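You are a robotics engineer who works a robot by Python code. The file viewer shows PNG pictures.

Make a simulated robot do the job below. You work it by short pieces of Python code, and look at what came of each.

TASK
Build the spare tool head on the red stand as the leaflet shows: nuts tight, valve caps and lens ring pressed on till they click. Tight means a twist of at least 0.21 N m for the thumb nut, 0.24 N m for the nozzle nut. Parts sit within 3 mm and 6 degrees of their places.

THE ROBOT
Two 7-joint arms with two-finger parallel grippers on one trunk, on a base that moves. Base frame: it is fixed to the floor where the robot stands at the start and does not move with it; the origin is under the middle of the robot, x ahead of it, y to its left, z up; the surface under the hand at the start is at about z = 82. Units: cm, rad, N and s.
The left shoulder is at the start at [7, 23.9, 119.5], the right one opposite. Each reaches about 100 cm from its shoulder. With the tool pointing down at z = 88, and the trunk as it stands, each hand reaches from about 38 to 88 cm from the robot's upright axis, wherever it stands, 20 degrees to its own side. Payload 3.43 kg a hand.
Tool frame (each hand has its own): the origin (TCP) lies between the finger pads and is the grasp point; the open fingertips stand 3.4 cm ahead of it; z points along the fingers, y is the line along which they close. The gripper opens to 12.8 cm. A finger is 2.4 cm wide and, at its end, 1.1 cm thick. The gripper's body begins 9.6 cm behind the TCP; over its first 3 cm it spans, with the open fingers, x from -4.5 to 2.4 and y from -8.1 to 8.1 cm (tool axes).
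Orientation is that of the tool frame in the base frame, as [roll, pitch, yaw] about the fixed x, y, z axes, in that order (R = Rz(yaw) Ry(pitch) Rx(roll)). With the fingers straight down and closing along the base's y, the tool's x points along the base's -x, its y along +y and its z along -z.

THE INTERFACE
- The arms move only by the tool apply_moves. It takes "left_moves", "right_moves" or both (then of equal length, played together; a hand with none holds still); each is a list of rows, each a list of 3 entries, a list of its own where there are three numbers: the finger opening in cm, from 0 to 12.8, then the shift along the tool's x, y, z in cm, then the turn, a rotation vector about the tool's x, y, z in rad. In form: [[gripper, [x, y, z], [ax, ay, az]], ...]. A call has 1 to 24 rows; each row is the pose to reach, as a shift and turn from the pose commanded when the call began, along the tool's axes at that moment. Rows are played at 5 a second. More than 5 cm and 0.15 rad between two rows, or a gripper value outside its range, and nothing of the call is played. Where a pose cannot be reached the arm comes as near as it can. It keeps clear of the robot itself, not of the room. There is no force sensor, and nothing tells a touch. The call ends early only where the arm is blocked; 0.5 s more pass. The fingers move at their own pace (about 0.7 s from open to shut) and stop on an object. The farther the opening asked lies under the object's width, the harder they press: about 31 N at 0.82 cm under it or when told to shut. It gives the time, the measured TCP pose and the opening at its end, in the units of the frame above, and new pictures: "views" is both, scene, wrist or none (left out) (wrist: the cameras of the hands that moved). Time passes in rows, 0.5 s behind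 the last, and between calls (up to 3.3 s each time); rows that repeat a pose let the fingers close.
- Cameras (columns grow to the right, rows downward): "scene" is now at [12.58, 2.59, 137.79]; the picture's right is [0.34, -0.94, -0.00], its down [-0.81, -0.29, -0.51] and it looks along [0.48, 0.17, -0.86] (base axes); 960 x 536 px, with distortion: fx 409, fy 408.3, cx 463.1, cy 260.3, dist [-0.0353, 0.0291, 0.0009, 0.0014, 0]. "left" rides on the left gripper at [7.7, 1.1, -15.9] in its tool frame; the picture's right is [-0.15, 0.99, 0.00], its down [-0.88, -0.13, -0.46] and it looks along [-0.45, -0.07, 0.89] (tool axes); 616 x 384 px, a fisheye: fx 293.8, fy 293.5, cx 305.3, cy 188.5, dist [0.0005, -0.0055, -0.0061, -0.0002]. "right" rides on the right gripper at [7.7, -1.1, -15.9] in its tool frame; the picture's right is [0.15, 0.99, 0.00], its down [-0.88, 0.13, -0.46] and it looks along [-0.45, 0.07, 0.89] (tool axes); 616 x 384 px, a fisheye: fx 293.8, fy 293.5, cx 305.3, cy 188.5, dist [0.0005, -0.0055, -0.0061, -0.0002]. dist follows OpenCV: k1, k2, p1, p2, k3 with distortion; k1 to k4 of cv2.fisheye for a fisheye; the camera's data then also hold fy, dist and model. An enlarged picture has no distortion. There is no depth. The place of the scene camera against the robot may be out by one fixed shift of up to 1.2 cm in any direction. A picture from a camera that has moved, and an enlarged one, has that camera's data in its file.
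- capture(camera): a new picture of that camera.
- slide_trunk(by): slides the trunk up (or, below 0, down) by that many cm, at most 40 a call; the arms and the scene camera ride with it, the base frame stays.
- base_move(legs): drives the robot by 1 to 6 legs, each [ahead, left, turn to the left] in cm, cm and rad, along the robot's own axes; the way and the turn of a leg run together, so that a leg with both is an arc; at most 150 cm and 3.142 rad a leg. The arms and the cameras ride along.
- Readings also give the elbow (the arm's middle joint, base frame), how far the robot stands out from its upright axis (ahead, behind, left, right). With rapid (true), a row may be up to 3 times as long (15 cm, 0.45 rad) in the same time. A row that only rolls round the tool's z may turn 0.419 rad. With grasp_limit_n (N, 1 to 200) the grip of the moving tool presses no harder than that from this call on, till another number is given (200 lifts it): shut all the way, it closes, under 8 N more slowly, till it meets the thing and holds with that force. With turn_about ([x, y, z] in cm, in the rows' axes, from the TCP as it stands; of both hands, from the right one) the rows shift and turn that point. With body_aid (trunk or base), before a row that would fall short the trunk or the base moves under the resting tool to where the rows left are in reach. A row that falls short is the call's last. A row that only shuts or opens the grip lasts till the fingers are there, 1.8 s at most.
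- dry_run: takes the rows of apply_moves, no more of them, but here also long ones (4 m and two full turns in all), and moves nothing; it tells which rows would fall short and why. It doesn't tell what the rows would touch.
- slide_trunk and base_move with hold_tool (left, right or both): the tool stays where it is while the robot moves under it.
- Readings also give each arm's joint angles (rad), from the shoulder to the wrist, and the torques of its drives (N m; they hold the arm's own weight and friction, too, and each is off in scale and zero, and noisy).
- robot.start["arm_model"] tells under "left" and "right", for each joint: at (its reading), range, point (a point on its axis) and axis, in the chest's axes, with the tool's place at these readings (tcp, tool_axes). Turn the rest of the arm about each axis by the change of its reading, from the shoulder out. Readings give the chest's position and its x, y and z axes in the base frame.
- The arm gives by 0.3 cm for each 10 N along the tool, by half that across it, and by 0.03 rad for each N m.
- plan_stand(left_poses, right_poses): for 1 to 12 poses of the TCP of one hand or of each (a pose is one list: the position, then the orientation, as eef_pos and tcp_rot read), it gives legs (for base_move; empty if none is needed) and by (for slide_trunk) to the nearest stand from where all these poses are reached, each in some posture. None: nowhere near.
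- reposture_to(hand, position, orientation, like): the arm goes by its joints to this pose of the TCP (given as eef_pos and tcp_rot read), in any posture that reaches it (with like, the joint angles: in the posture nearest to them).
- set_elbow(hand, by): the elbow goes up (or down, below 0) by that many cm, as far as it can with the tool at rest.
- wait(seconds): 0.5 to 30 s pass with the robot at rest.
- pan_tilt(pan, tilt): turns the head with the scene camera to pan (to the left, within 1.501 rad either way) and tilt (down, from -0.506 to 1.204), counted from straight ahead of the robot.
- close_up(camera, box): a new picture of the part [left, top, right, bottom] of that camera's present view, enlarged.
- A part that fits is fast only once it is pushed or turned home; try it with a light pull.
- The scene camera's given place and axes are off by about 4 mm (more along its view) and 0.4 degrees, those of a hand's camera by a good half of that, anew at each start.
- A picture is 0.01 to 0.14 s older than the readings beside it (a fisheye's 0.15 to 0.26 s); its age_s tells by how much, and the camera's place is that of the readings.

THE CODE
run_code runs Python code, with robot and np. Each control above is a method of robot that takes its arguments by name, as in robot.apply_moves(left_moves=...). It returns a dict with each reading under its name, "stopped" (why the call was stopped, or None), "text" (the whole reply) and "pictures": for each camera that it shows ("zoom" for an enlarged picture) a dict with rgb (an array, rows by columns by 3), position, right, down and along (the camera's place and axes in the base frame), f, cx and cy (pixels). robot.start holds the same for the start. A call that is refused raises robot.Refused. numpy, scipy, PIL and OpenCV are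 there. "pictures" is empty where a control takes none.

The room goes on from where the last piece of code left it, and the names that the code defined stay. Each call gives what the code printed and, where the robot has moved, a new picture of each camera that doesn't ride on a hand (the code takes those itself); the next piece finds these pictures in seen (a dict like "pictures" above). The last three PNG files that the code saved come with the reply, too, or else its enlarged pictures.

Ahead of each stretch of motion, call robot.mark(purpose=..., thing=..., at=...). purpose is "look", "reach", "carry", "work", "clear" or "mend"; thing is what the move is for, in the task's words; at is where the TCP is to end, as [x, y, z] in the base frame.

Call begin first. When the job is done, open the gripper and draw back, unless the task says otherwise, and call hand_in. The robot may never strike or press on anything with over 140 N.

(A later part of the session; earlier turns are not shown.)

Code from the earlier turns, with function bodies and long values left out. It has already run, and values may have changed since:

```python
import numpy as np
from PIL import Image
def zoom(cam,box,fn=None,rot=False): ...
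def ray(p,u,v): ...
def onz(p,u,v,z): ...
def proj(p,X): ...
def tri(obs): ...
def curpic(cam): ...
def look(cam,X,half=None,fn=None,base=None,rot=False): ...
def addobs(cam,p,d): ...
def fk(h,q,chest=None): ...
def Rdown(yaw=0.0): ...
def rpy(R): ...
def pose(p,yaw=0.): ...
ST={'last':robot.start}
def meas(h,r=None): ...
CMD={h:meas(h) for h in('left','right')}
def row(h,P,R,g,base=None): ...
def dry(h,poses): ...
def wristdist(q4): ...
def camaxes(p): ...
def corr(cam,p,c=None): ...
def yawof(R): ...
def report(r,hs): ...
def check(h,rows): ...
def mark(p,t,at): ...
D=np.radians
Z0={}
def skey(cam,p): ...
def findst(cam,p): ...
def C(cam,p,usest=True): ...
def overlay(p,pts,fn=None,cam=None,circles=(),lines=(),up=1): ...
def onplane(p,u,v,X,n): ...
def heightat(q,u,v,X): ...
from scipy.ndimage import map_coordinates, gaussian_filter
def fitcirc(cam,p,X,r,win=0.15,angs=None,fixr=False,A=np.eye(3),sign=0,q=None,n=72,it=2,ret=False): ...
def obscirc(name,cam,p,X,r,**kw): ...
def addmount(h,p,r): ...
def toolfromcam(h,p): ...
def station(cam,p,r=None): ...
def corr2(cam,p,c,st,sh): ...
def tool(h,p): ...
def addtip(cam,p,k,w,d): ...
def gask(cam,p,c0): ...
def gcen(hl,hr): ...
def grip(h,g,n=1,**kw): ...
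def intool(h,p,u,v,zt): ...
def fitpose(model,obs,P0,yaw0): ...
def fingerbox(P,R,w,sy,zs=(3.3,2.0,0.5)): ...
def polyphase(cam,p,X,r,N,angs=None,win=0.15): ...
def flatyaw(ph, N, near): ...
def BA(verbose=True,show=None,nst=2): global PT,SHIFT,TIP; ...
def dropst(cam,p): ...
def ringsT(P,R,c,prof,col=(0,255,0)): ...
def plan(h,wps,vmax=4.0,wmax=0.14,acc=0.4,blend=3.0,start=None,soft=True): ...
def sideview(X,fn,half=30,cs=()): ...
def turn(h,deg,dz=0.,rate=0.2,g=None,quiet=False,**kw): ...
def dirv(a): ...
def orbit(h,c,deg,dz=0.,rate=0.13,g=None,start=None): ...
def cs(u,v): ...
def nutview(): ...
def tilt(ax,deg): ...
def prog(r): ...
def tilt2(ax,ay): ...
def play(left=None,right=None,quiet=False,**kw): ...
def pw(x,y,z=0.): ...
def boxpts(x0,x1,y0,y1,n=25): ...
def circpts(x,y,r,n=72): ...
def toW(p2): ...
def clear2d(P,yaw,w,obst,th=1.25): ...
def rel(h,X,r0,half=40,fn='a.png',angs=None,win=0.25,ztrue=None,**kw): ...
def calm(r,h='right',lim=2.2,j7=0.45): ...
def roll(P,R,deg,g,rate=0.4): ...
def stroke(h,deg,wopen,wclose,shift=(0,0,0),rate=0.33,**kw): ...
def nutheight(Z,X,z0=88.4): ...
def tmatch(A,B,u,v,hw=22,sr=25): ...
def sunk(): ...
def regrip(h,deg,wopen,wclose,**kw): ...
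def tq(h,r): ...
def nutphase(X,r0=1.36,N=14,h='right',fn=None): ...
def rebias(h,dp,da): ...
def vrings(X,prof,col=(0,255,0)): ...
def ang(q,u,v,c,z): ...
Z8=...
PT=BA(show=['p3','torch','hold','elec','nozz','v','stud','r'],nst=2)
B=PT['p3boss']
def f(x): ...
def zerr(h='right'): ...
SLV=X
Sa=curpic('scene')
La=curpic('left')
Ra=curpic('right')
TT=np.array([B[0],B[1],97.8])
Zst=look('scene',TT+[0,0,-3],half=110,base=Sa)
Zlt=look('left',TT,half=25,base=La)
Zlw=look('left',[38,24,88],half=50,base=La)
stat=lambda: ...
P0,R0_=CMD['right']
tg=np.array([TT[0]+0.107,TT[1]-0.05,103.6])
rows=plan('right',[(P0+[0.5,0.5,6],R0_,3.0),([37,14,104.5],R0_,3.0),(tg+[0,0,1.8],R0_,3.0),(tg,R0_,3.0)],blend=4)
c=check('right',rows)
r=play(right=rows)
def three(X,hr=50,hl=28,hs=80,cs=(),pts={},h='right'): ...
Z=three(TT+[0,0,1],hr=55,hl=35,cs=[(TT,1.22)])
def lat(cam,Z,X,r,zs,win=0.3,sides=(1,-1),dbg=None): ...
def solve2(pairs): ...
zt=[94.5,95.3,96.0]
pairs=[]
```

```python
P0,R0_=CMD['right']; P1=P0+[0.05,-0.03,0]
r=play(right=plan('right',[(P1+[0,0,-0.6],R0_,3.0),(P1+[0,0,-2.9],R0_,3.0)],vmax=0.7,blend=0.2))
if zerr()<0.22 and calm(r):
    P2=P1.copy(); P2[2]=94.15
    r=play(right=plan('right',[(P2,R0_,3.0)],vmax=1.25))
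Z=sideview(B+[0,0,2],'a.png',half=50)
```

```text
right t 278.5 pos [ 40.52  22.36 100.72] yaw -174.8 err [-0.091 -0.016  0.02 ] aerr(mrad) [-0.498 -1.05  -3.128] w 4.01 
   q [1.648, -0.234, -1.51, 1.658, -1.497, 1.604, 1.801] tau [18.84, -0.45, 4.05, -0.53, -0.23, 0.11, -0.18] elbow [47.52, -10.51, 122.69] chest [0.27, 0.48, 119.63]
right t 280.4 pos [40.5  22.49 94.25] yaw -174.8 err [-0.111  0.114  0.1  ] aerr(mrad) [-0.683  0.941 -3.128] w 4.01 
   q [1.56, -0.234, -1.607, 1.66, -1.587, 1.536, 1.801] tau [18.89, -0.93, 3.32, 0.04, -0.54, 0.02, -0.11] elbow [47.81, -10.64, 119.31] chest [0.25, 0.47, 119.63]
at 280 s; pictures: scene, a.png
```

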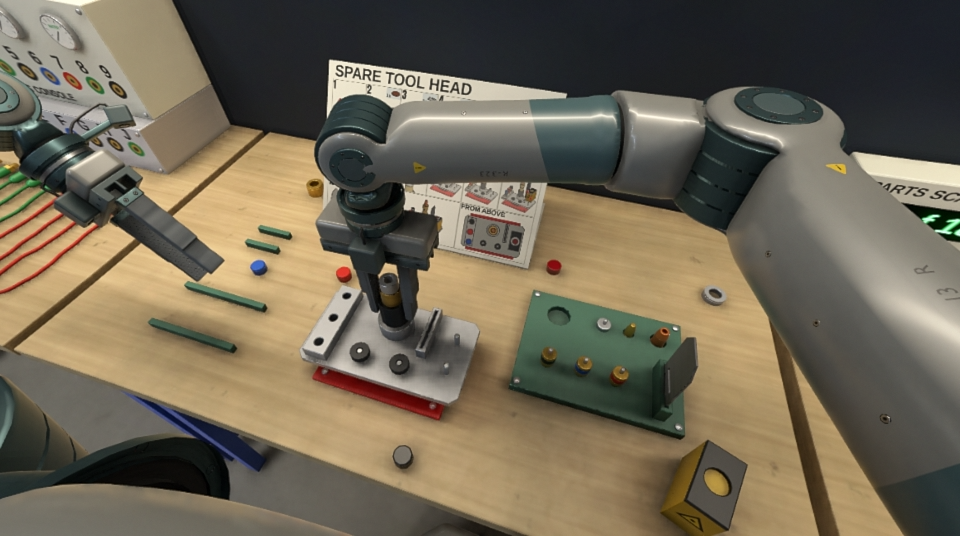

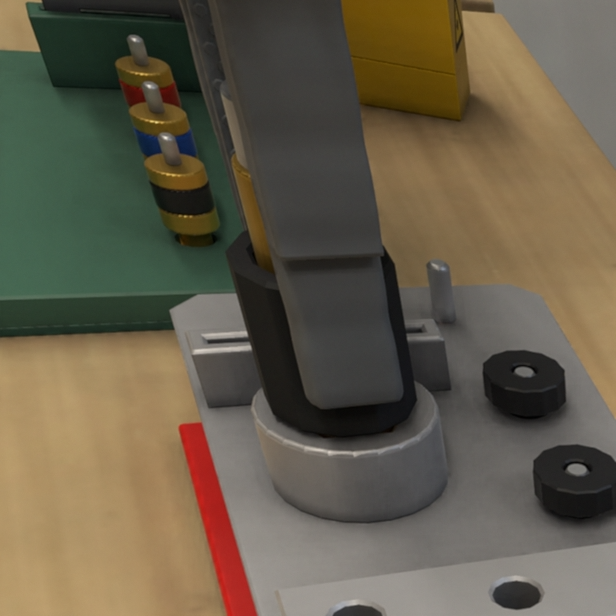

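```python
H,EL,NZ=PT['hold'],PT['elec'],PT['nozz']
cs=vrings(H,[(85.5,0.2),(84.45,1.0),(83.65,1.0)])+vrings(EL,[(85.97,0.33),(84.7,0.72),(83.6,0.72)])+vrings(NZ,[(86.45,0.7),(85.2,1.0),(83.6,1.0)])
Sa=curpic('scene'); Zs=look('scene',[53,-11,85],half=80,base=Sa)
im=overlay(Zs,{},None,'scene',circles=cs,up=3); Image.fromarray(im).crop((750,450,2250,1150)).save('a.png')
Image.fromarray(np.concatenate([overlay(Z8[n],{},None,'right',circles=cs)[130:490,130:490] for n in('hold','elec','nozz')],1)).resize((1620,540),Image.LANCZOS).save('b.png')
overlay(Z0['elec','left'],{},'c.png','left',circles=cs,up=2);
```

```text
at 280 s; pictures: a.png, b.png, c.png
```

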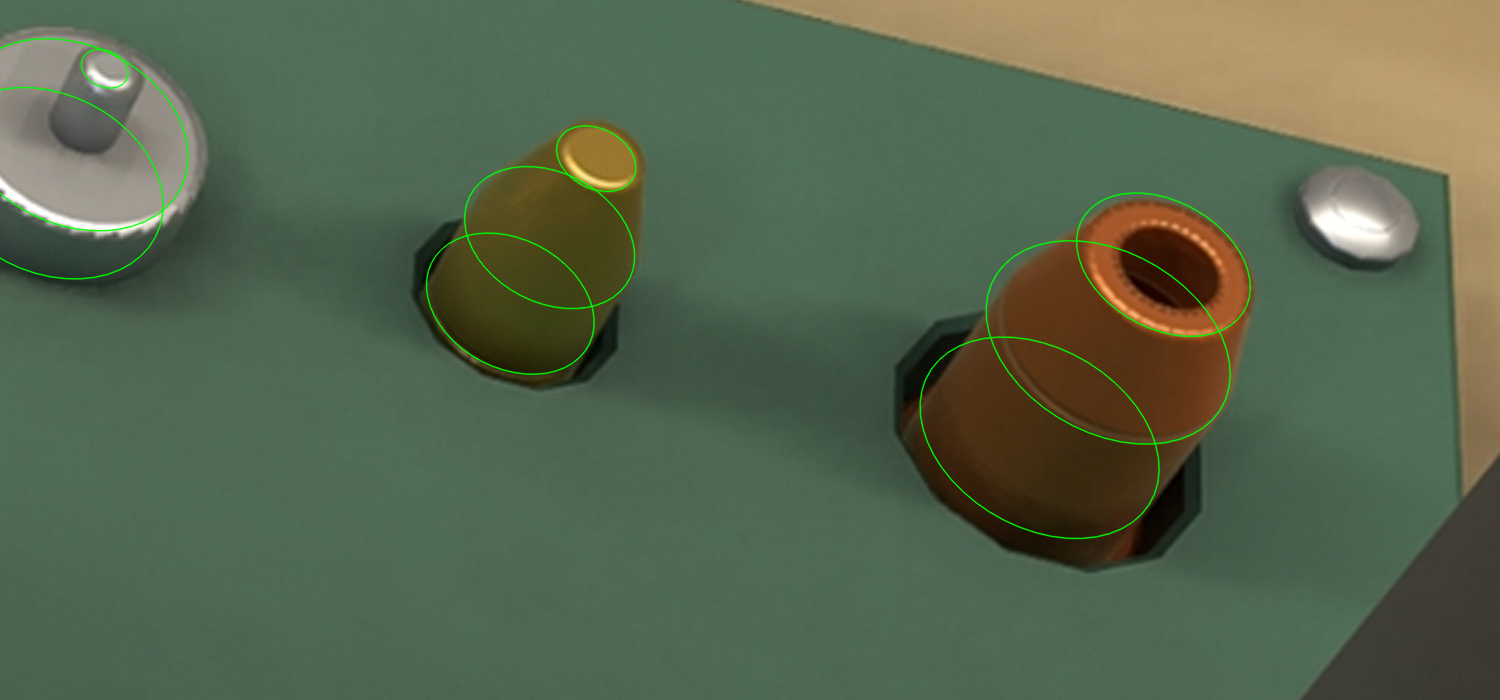

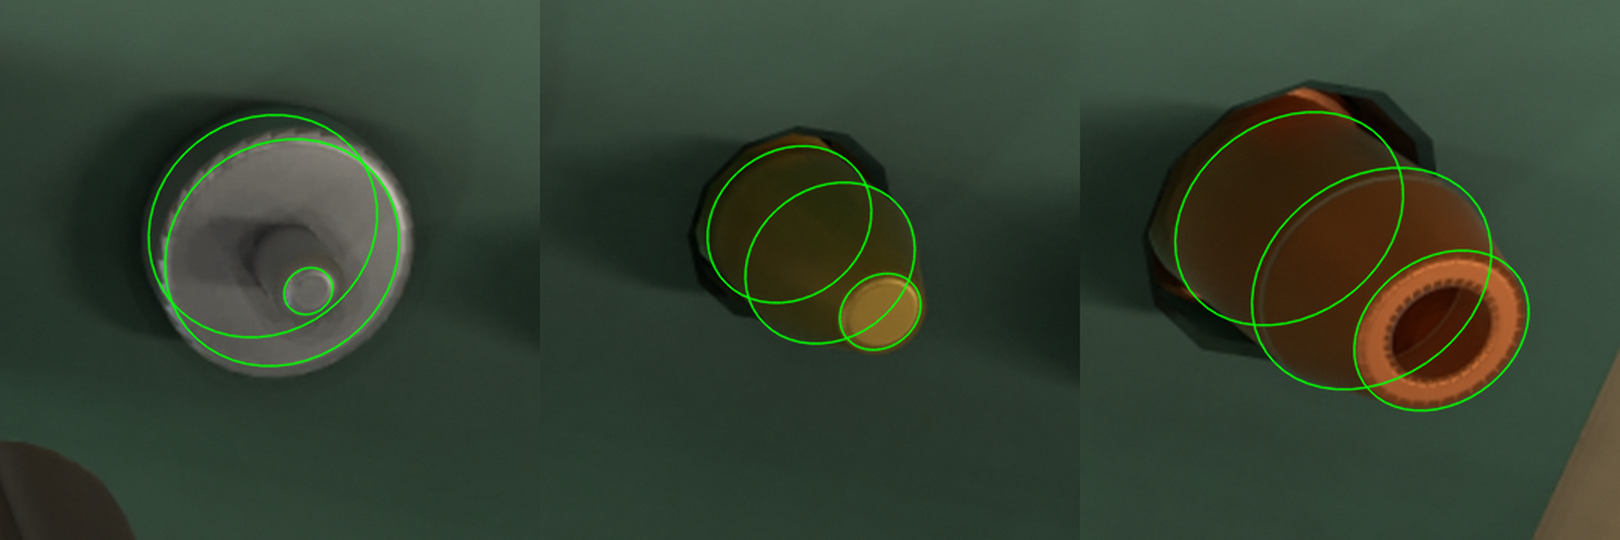

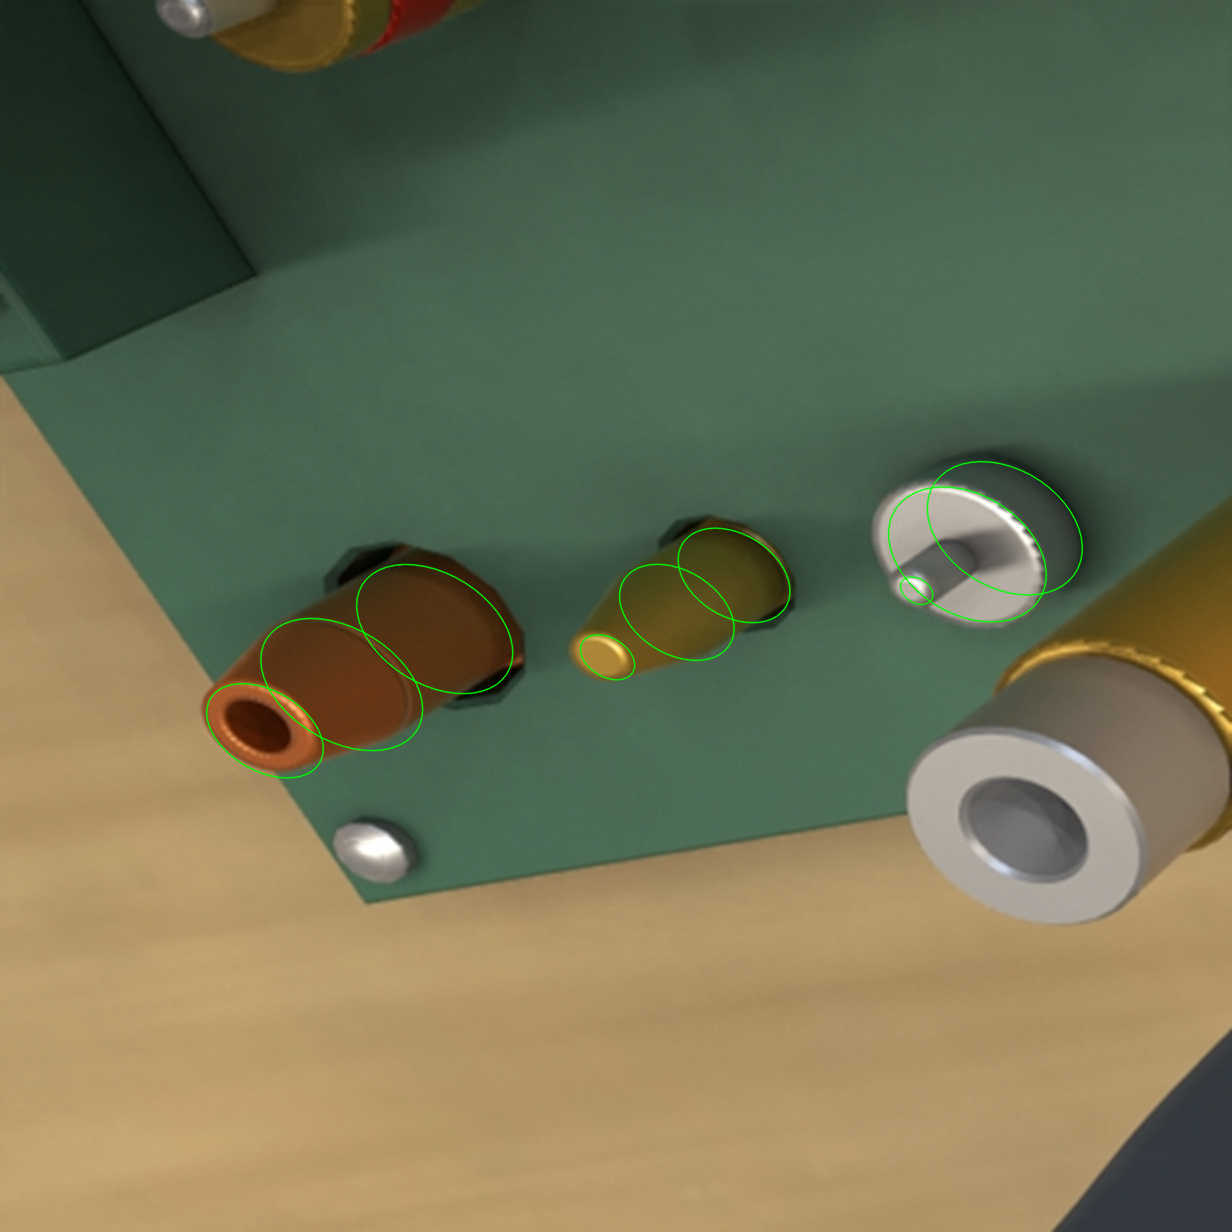

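```python
import inspect
ps=curpic('scene'); Image.fromarray(ps['rgb']).save('a.png')
pr=curpic('right'); Image.fromarray(pr['rgb']).save('b.png')
pl=curpic('left'); Image.fromarray(pl['rgb']).save('c.png')
```

```text
at 280 s; pictures: a.png, b.png, c.png
```

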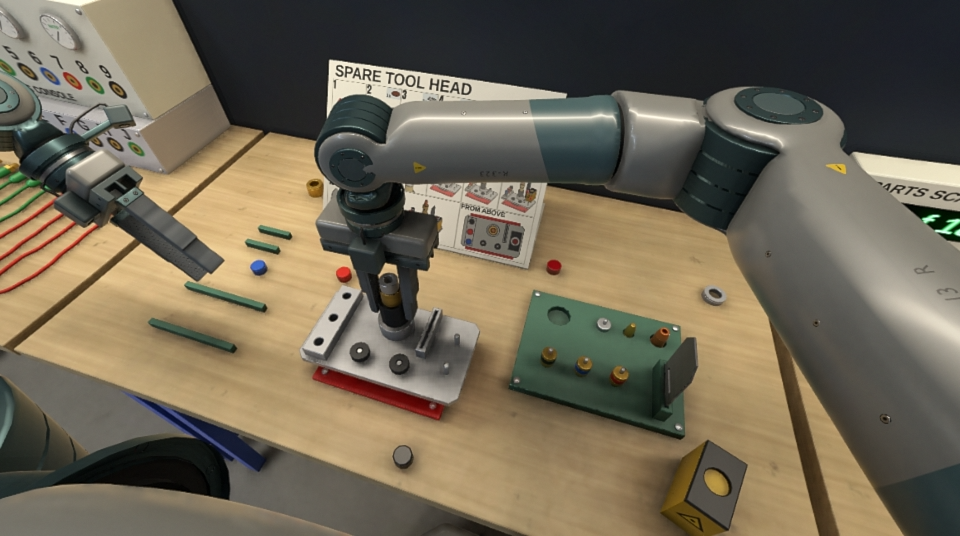

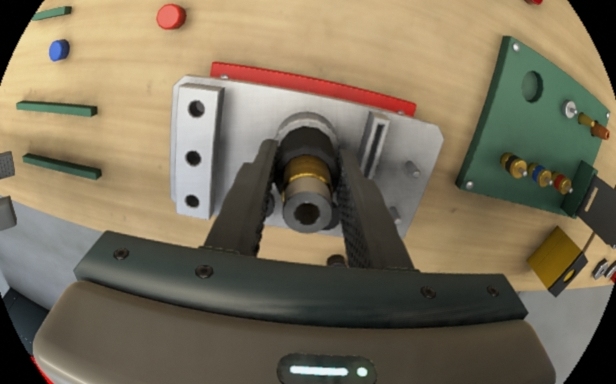

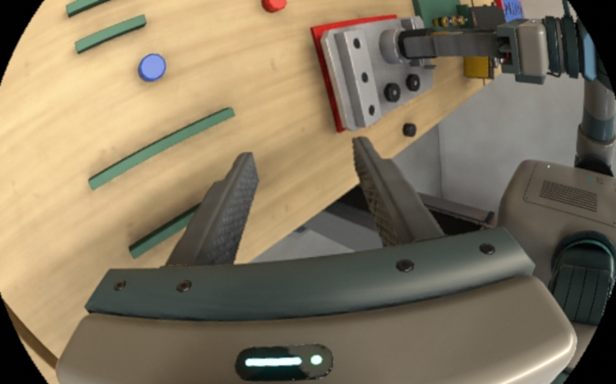

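```python
H=PT['hold'].copy(); EL=PT['elec'].copy(); NZ=PT['nozz'].copy()
cs=vrings(H,[(85.5,0.28),(84.45,1.08),(83.65,1.08)])+vrings(EL,[(85.97,0.35),(84.7,0.75),(83.65,0.75)])+vrings(NZ,[(86.45,0.7),(85.2,1.0),(83.65,1.0)])
Z=look('scene',[53.1,-11.3,84.5],half=60); overlay(Z,{},'a.png','scene'); 
Z=look('right',[53.1,-11.3,84.5],half=35); overlay(Z,{},'b.png','right')
Z=look('left',[40.45,22.45,92],half=45); Image.fromarray(Z['rgb']).rotate(90).save('c.png')
def stepg(rows,sched):
    """sched: list of (fraction of rows, opening): the opening changes in single steps"""
    n=len(rows); out=[]
    for i,(P,R,g) in enumerate(rows):
        gg=[s[1] for s in sched if i>=s[0]*n-1e-9][-1]; out.append((P,R,gg))
    return out
Rh=Rdown(D(182))
P0=CMD['right'][0]
rows=plan('right',[(P0+[5.5,0.3,1.5],CMD['right'][1],5.2),([52.98,-7.1,95.0],Rh,3.2),([52.98,-7.1,89.0],Rh,3.2)],blend=3)
for r_ in rows: print(np.round(r_[0],2))
print(check('right',rows))
```

```text
[42.02 22.45 94.53]
[44.83 22.35 95.28]
[46.83 19.55 95.58]
[47.65 15.98 95.5 ]
[48.48 12.42 95.43]
[49.3   8.86 95.35]
[50.12  5.3  95.27]
[50.94  1.74 95.19]
[51.76 -1.82 95.12]
[52.58 -5.36 94.88]
[52.98 -7.1  92.01]
[52.98 -7.1  90.  ]
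[52.98 -7.1  89.2 ]
[52.98 -7.1  89.01]
[52.98 -7.1  89.  ]
every row is in reach
at 280 s; pictures: scene, a.png, b.png, c.png
```

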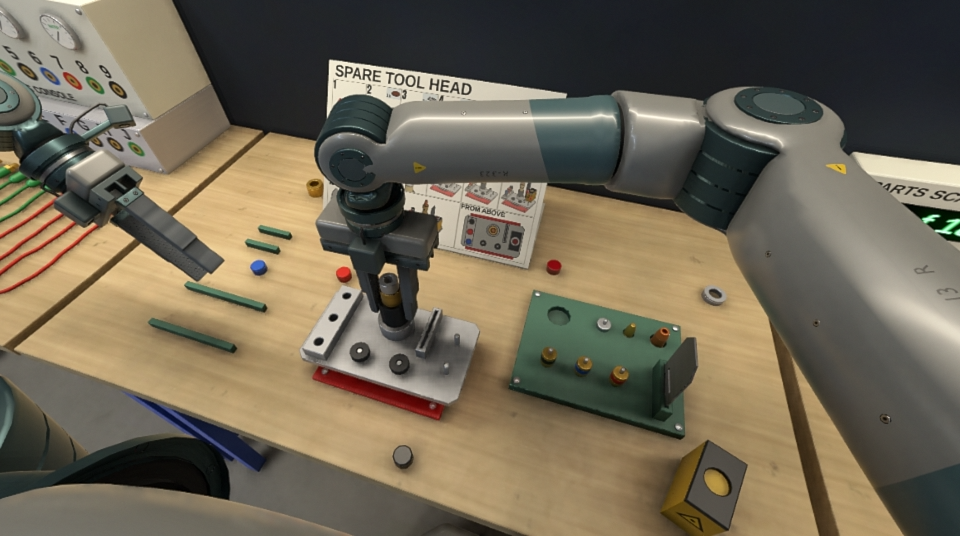

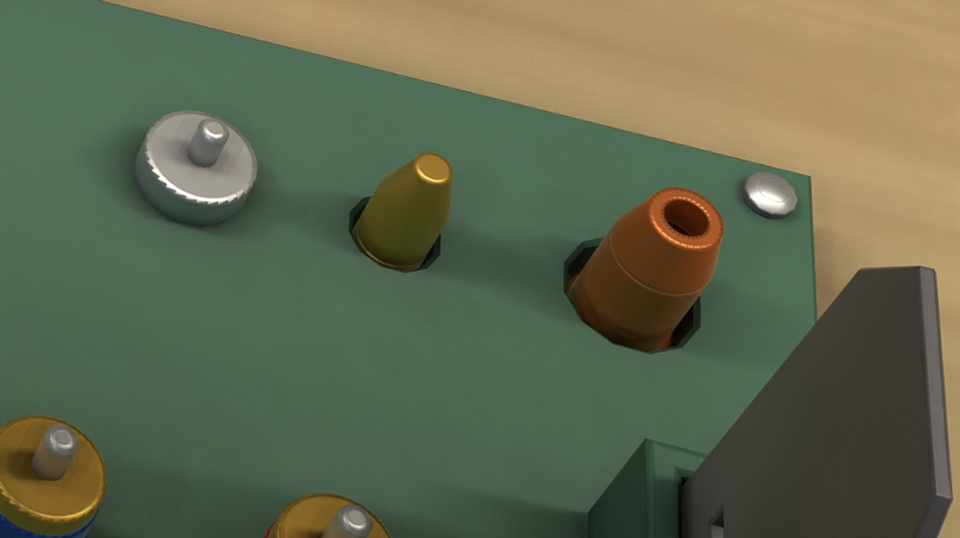

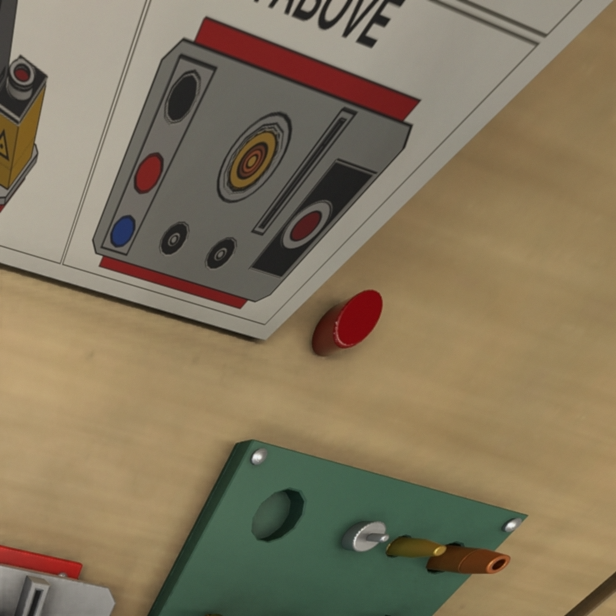

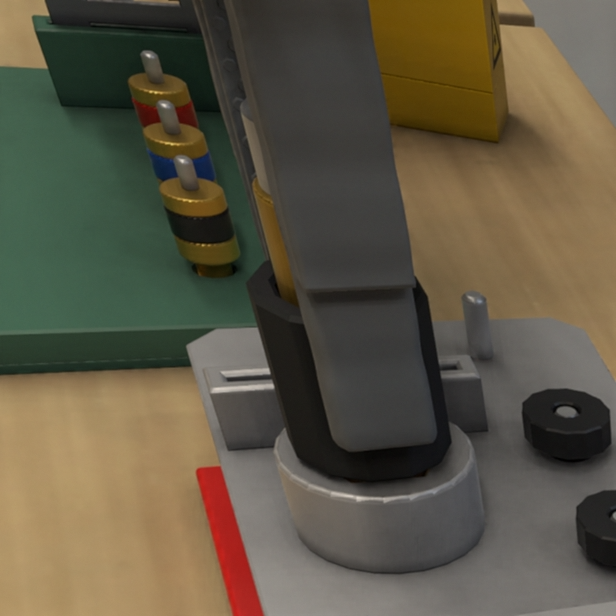

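```python
B=PT['p3boss']
Z=look('left',[40.45,22.45,89.3],half=18); Zb=dict(Z); Zb['rgb']=(255*(Z['rgb']/255.)**0.6).astype(np.uint8)
Image.fromarray(Zb['rgb']).rotate(90).save('a.png')
im=overlay(Zb,{},None,'left',circles=vrings(B,[(89.03,2.6),(89.03,2.1)])+vrings(B,[(89.33,2.1)],(255,0,0))); Image.fromarray(im).rotate(90).save('b.png')
Z=look('scene',[40.45,22.45,89.3],half=40); Zb=dict(Z); Zb['rgb']=(255*(Z['rgb']/255.)**0.6).astype(np.uint8)
Image.fromarray(Zb['rgb']).save('c.png')
```

```text
at 280 s; pictures: a.png, b.png, c.png
```

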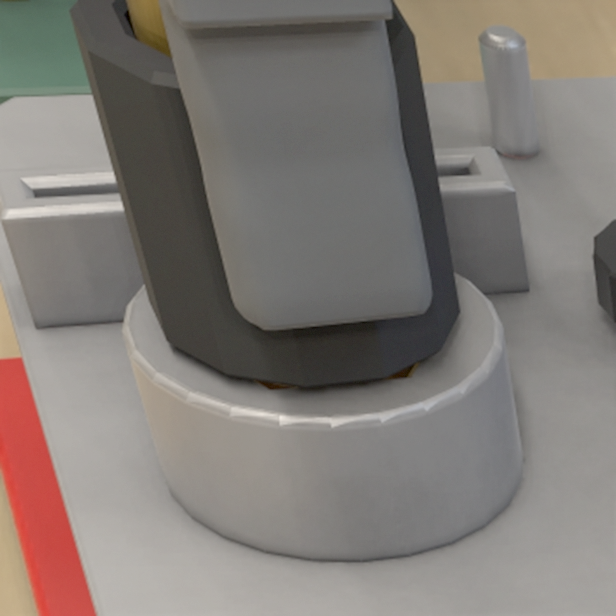

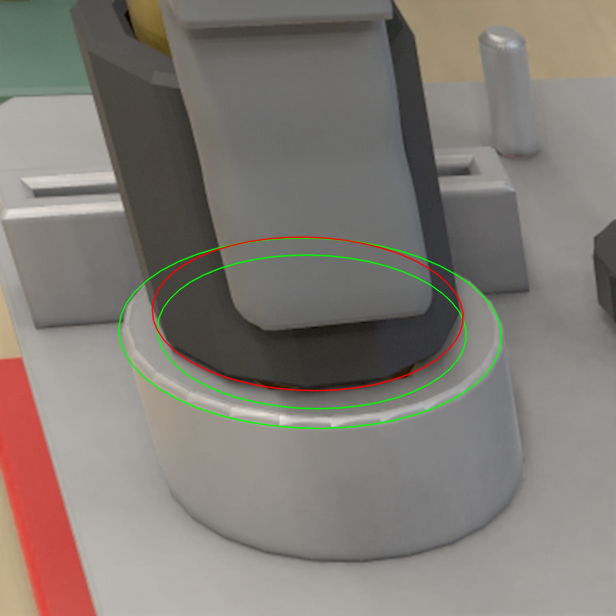

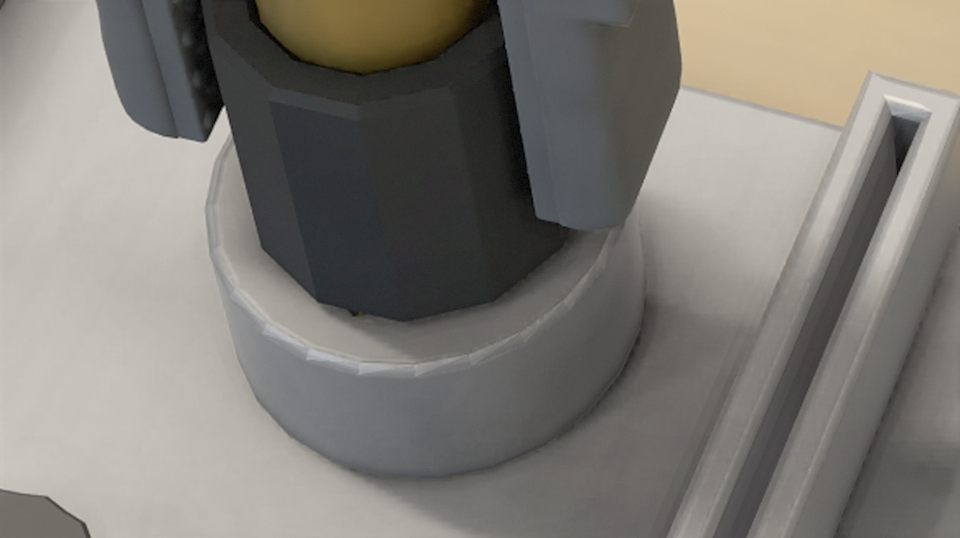

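```python
P0,R0=CMD['right']; P1=P0+[0,0,-0.5]
mark('work','sleeve',P1)
r=play(right=plan('right',[(P1,R0,3.0)],vmax=0.3),quiet=True); tq('right',r)
Z=look('left',[40.45,22.45,89.3],half=18); Zb=dict(Z); Zb['rgb']=(255*(Z['rgb']/255.)**0.6).astype(np.uint8)
im=overlay(Zb,{},None,'left',circles=vrings(B,[(89.03,2.6),(89.03,2.1)])+vrings(B,[(89.33,2.1)],(255,0,0))); Image.fromarray(im).rotate(90).save('b.png')
```

```text
t 281.5 yaw -174.6 w 4.01 tau [0.69, -0.53, -0.49, -0.32, -0.1] err [-0.021  0.054  0.65 ] yawlag -0.1
at 282 s; pictures: scene, b.png
```

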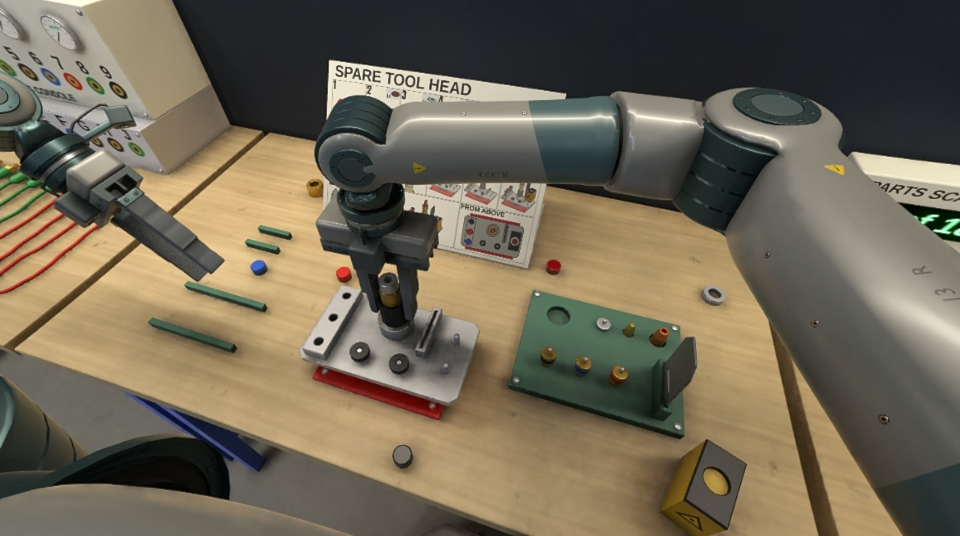

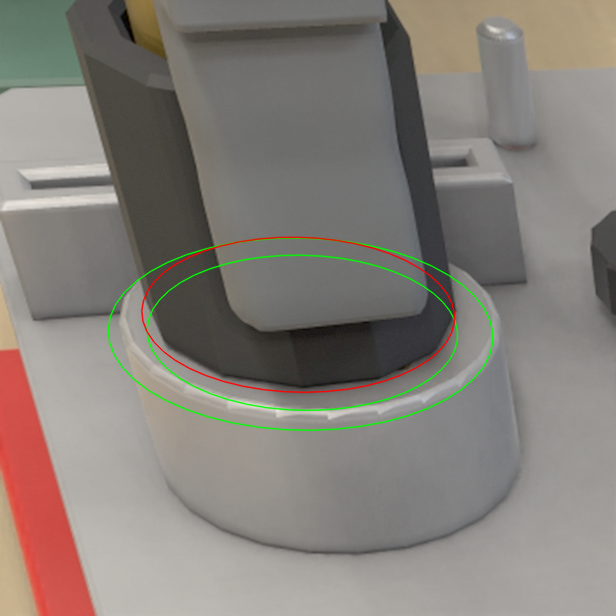

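```python
P0,R0=CMD['right']
mark('clear','sleeve',P0+[5.5,0.3,1.8])
grip('right',5.4,quiet=True)
mark('reach','holder',[52.98,-7.1,87.2])
rows=plan('right',[(P0+[5.8,0.5,1.8],R0,5.4),([52.98,-7.1,95.0],Rh,3.2),([52.98,-7.1,89.2],Rh,3.2)],blend=3)
rows=stepg(rows,[(0,5.4),(0.4,3.2)])
r=play(right=rows)
csH=vrings(H,[(85.5,0.28),(84.45,1.08),(83.65,1.08)])
ZZ=three([H[0],H[1],84.6],hr=50,hl=20,hs=60,cs=csH)
d=rel('right',[H[0],H[1],84.45],1.05,half=30,fn=None)
```

```text
right t 286.0 pos [52.99 -7.08 89.23] yaw -177.7 err [0.01 0.02 0.03] aerr(mrad) [ 2.778 -4.899  5.1  ] w 3.18 
   q [1.484, 0.471, -1.646, 1.95, -1.691, 1.489, 1.445] tau [20.82, -1.57, 3.0, 0.15, -0.14, 0.02, -0.13] elbow [46.74, -40.58, 116.03] chest [0.38, 0.21, 119.62]
rel [ 0.101 -0.026 -4.81 ] in tool [0.084 0.041 4.811] r 1.095 e 0.006 camTCP [52.734 -7.008 89.291] tcp [52.99 -7.08 89.23]
at 286 s; pictures: scene, a.png, c.png
```

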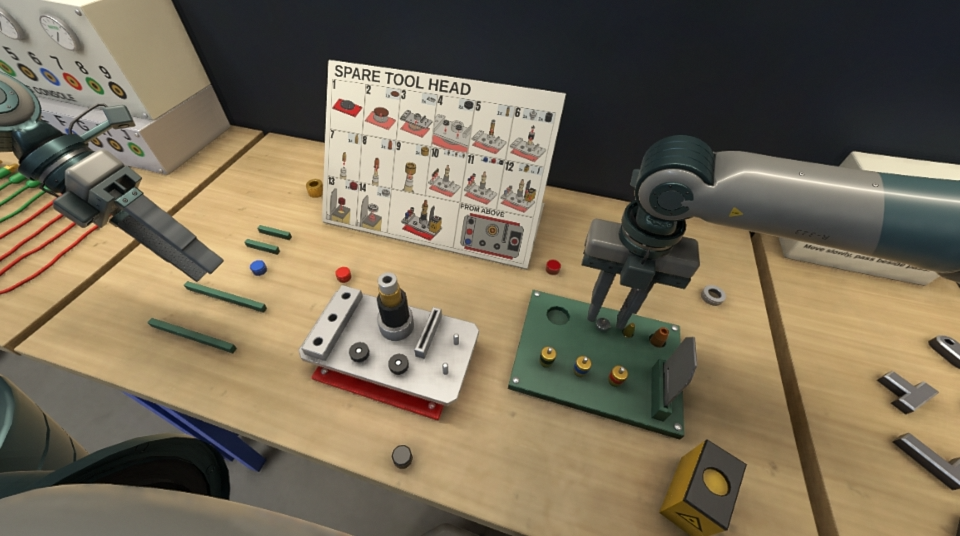

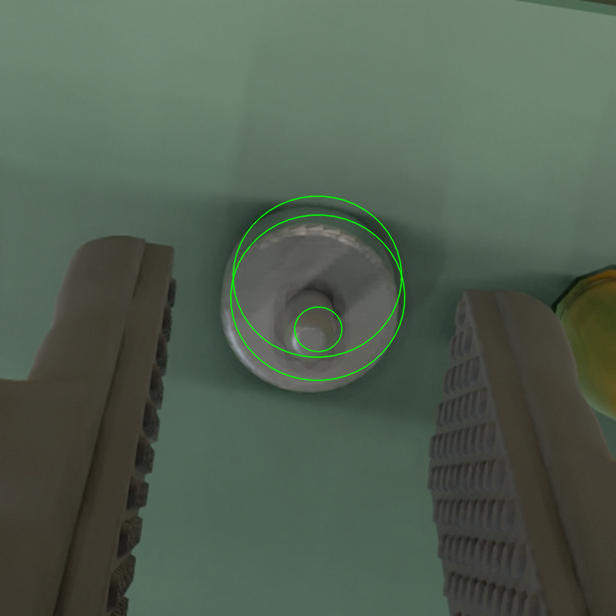

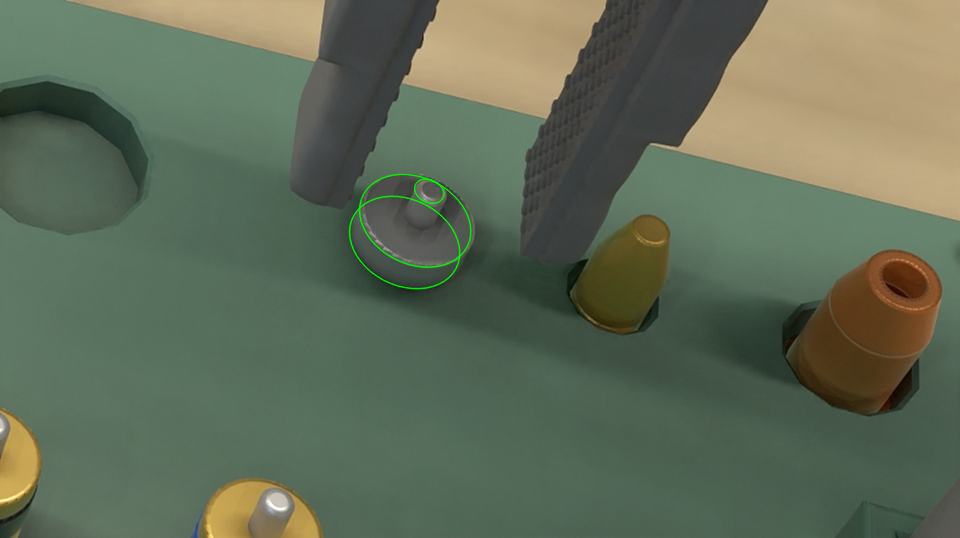

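```python
P0,R0=CMD['right']; P1=np.array([P0[0]+0.09,P0[1]-0.02,87.17])
mark('reach','holder',P1)
r=play(right=plan('right',[(P1,R0,3.2)],vmax=1.2),quiet=True); tq('right',r)
if abs(zerr())<0.2:
    r=grip('right',1.0,grasp_limit_n=20); tq('right',r)
ZZ=three([H[0],H[1],84.6],hr=40,hl=20,hs=50,cs=csH)
d=rel('right',[H[0],H[1],84.45],1.08,half=30,fn=None,angs=[(-50,50),(130,230)])
```

```text
t 287.2 yaw -177.7 w 3.18 tau [3.19, 0.58, -0.16, 0.07, -0.09] err [0.07 0.11 0.01] yawlag 5.1
right t 288.4 pos [53.1  -7.05 87.2 ] yaw -177.8 err [0.03 0.07 0.03] aerr(mrad) [-1.664  1.941  3.095] w 2.07 
   q [1.457, 0.464, -1.676, 1.93, -1.723, 1.461, 1.442] tau [21.26, -1.07, 2.73, 0.34, 0.04, 0.17, -0.18] elbow [46.51, -40.2, 115.01] chest [0.31, 0.25, 119.99]
t 288.4 yaw -177.8 w 2.07 tau [2.73, 0.34, 0.04, 0.17, -0.18] err [0.03 0.07 0.03] yawlag 3.1
rel [ 0.039 -0.    -2.709] in tool [0.038 0.003 2.709] r 1.094 e 0.006 camTCP [52.921 -7.035 87.118] tcp [53.1  -7.05 87.2 ]
at 288 s; pictures: scene, a.png, c.png
```

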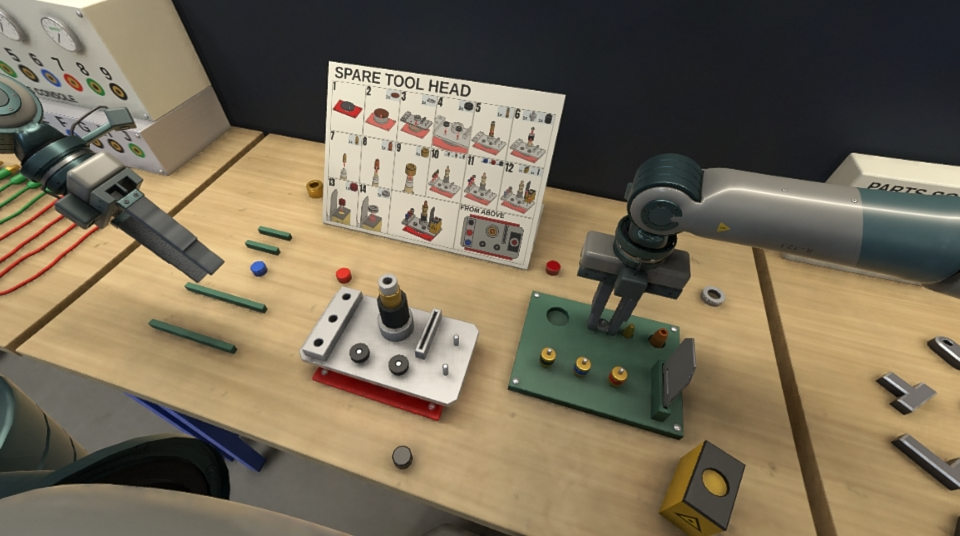

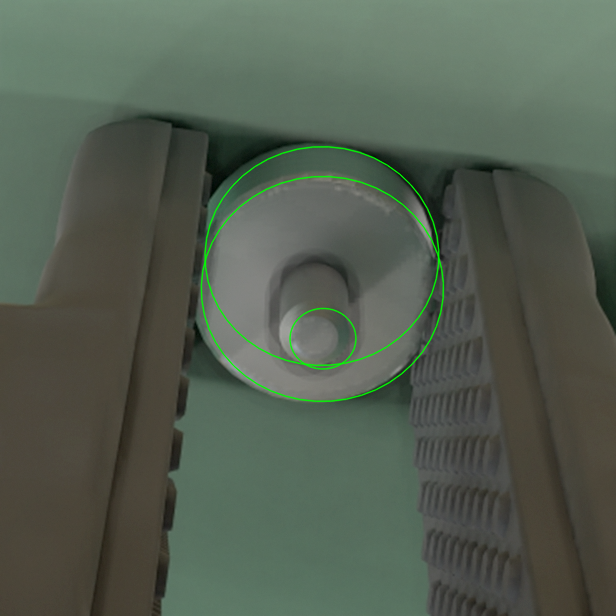

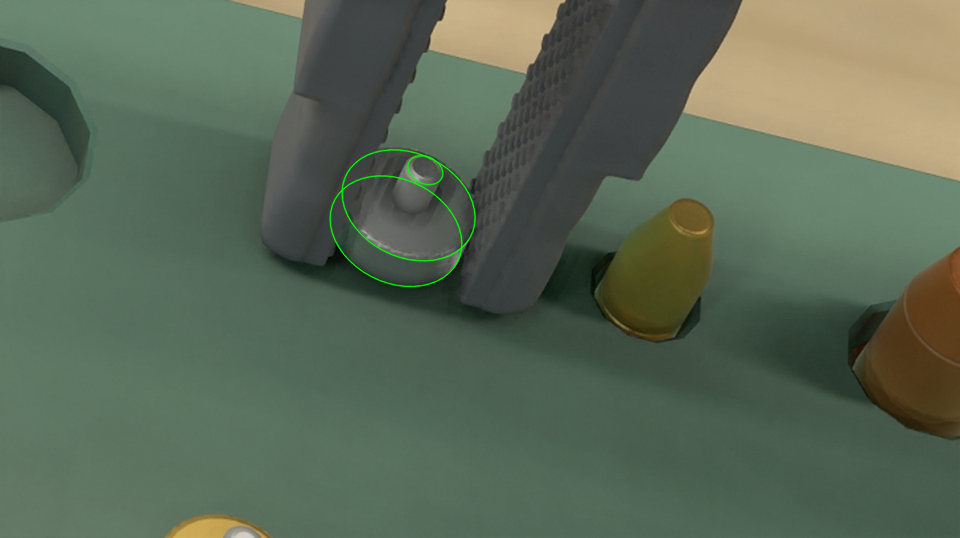

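```python
P0,R0=CMD['right']; TT=np.array([40.454,22.456,97.8])
Pt_=np.array([40.55,22.42,103.7])
rows=plan('right',[(P0+[0,0,1.6],R0,1.0)],vmax=1.0,soft=False)[:-0 or None]
rows=plan('right',[(P0+[0,0,5.5],R0,1.0),([44.5,12.5,104.6],R0,1.0),(Pt_,R0,1.0)],blend=2.5,acc=0.25)
for r_ in rows: print(np.round(r_[0],2))
print(check('right',rows))
mark('carry','holder',[40.55,22.42,101.4])
r=play(right=rows)
csT=vrings(TT,[(97.8,1.22),(97.8,0.62)])
ZZ=three([TT[0],TT[1],98.8],hr=45,hl=20,hs=50,cs=csT)
```

```text
[53.07 -7.12 88.14]
[53.07 -7.12 90.09]
[52.72 -6.33 92.81]
[51.44 -3.38 94.94]
[50.08 -0.27 96.83]
[48.72  2.84 98.73]
[ 47.36   5.95 100.62]
[ 46.     9.06 102.51]
[ 44.61  12.28 104.17]
[ 43.16  15.86 104.3 ]
[ 41.73  19.46 103.97]
[ 40.94  21.43 103.79]
[ 40.63  22.23 103.72]
[ 40.56  22.41 103.7 ]
[ 40.55  22.42 103.7 ]
every row is in reach
right t 291.8 pos [ 40.44  22.5  103.62] yaw -177.6 err [-0.11  0.08 -0.08] aerr(mrad) [-0.669  1.976  7.094] w 2.07 
   q [1.721, -0.234, -1.499, 1.641, -1.424, 1.595, 1.843] tau [19.4, 0.45, 3.94, -1.41, 0.04, 0.22, -0.06] elbow [47.42, -10.77, 125.82] chest [0.27, 0.33, 119.74]
at 292 s; pictures: scene, a.png, b.png, c.png
```

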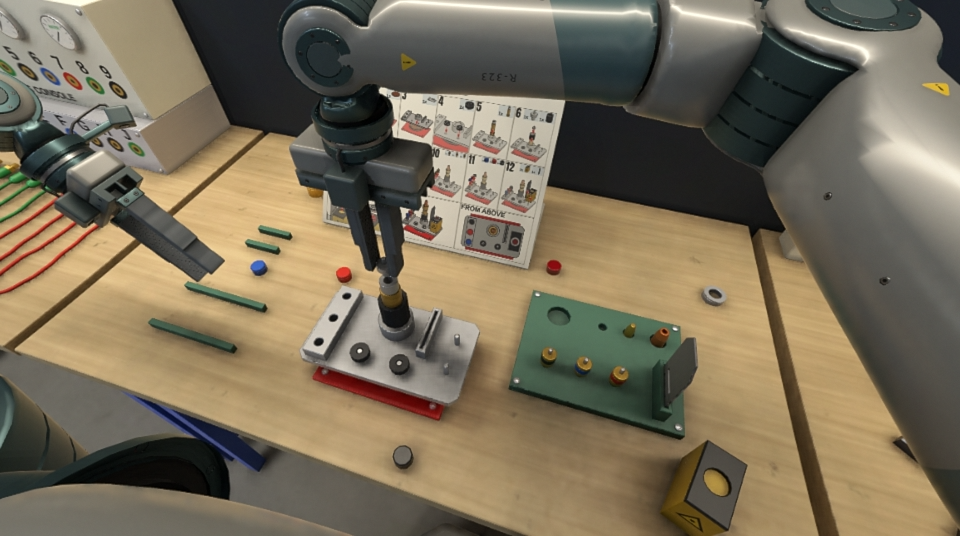

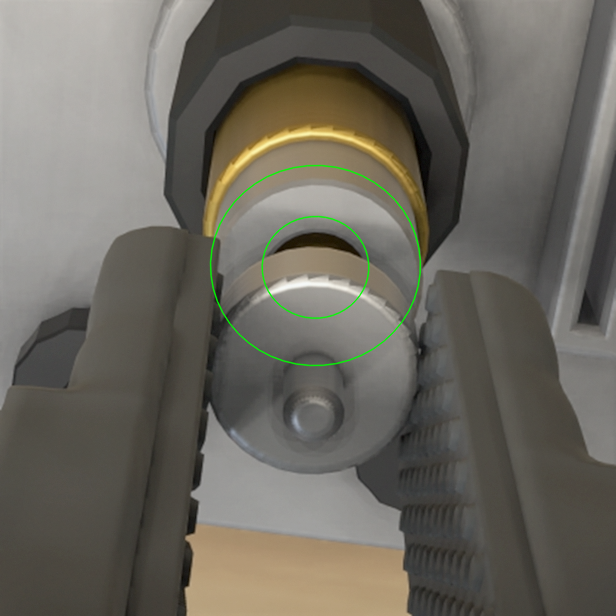

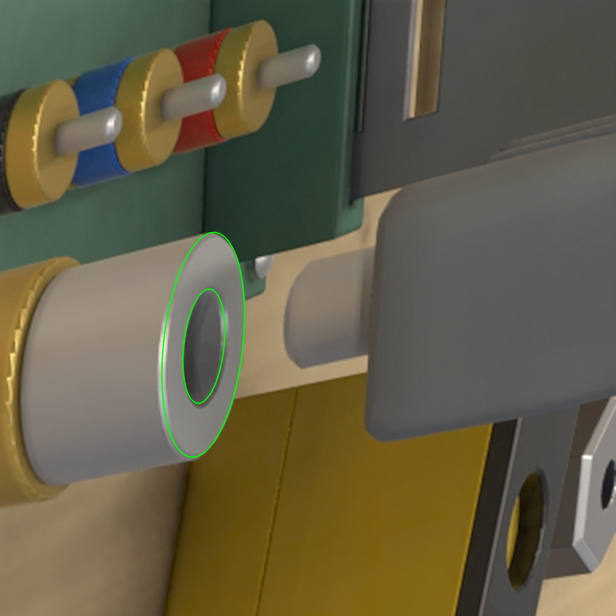

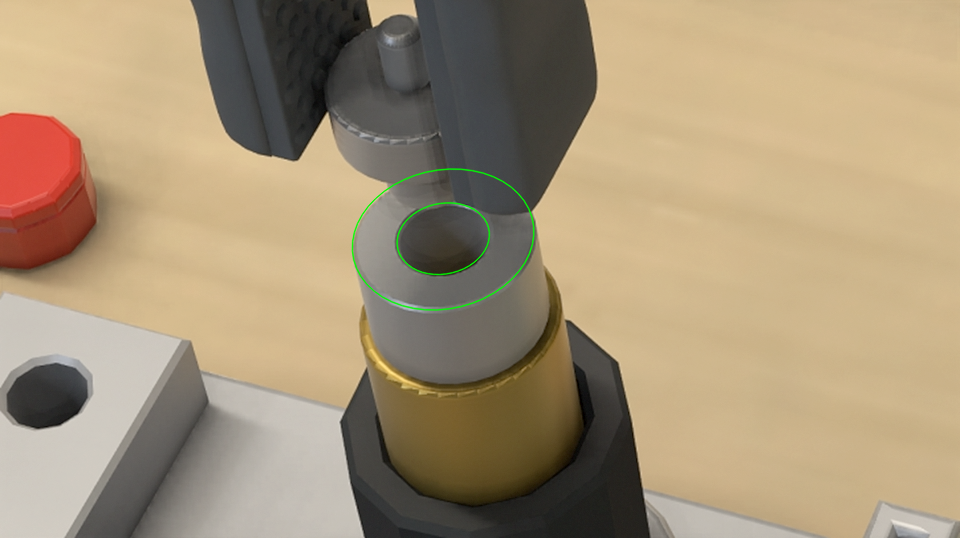

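```python
a=lat('left',ZZ['left'],TT,1.22,[96.5,96.8,97.1,97.4],win=0.2)
b=lat('left',ZZ['left'],TT,0.58,[99.2,99.35,99.5,99.65],win=0.2)
print('left: shank - torch',b[1]-a[1],'along',a[0])
a2=lat('scene',ZZ['scene'],TT,1.22,[96.5,96.8,97.1,97.4],win=0.2)
b2=lat('scene',ZZ['scene'],TT,0.3,[101.3,101.5,101.7],win=0.2,sides=(1,))
b3=lat('scene',ZZ['scene'],TT,1.095,[100.3,100.5,100.7],win=0.2,sides=(1,))
dT=rel('right',TT,1.22,half=30,fn='a.png',angs=[(-75,75)],win=0.3,fixr=True)
Pm=meas('right')[0]
dH=rel('right',[TT[0],TT[1],Pm[2]-2.71],1.095,half=30,fn='b.png',angs=[(-50,50),(130,230)],win=0.25)
print('torch - holder',dT-dH)
```

```text
left n [ 0.999 -0.046] off [-0.01  -0.008 -0.01  -0.01 ] r [1.235 1.238 1.24  1.24 ]
   left n [ 0.999 -0.046] off [-0.003 -0.003 -0.005 -0.015] r [0.658 0.658 0.655 0.65 ]
left: shank - torch 0.006255200362437673 along [ 0.999 -0.046]
   scene n [-0.579  0.816] off [-0.015 -0.015 -0.018 -0.018] r [1.245 1.275 1.238 1.233]
   scene n [-0.579  0.816] off [0.015 0.015 0.01 ] r [0.315 0.315 0.31 ]
   scene n [-0.579  0.816] off [0.005 0.01  0.01 ] r [1.1   1.105 1.105]
rel [ 0.433  0.038 -5.86 ] in tool [ 0.447 -0.033  5.859] r 1.220 e 0.006 camTCP [ 40.365  22.49  103.7  ] tcp [ 40.44  22.5  103.62]
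rel [-0.02 -0.02 -2.75] in tool [-0.014  0.014  2.75 ] r 1.067 e 0.009 camTCP [ 40.365  22.49  103.7  ] tcp [ 40.44  22.5  103.62]
torch - holder [ 0.452  0.059 -3.11 ]
at 292 s; pictures: a.png, b.png
```

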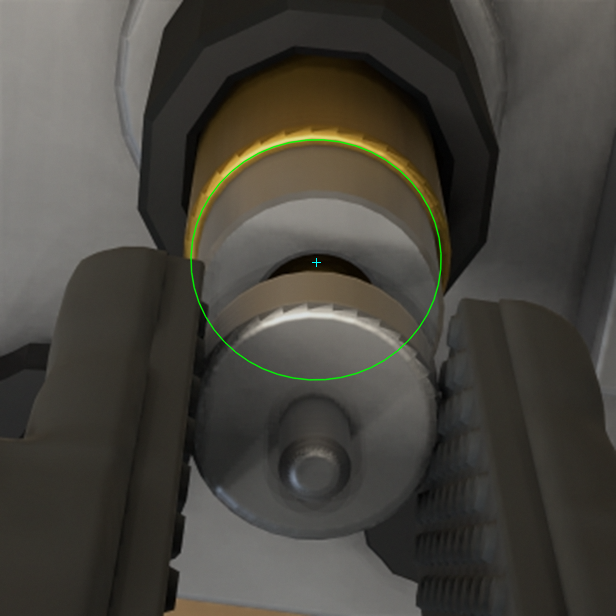

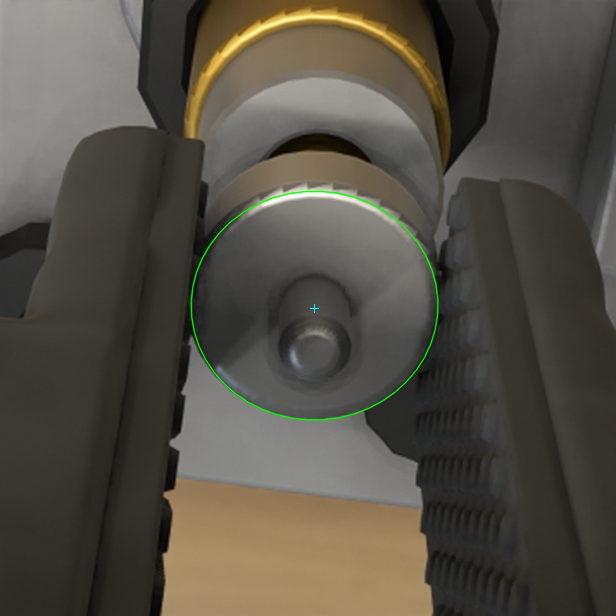

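```python
P0,R0=CMD['right']
P1=P0+[0,-0.04,0]; P1[2]=102.1
mark('carry','holder',[P1[0],P1[1],101.3])
r=play(right=plan('right',[(P1,R0,1.0)],vmax=0.6),quiet=True); tq('right',r)
if zerr()<0.22:
    P2=P1.copy(); P2[2]=101.05
    r=play(right=plan('right',[(P2,R0,1.0)],vmax=0.6),quiet=True); tq('right',r)
ZZ=three([TT[0],TT[1],98.3],hr=45,hl=20,hs=50,cs=csT)
```

```text
t 293.2 yaw -177.6 w 2.07 tau [3.96, -1.45, -0.24, 0.14, -0.23] err [-0.09  0.12  0.05] yawlag 7.1
t 294.3 yaw -177.6 w 2.07 tau [1.55, -1.59, -0.1, 0.14, -0.2] err [-0.12  0.08  0.29] yawlag 7.1
at 294 s; pictures: scene, a.png, b.png, c.png
```

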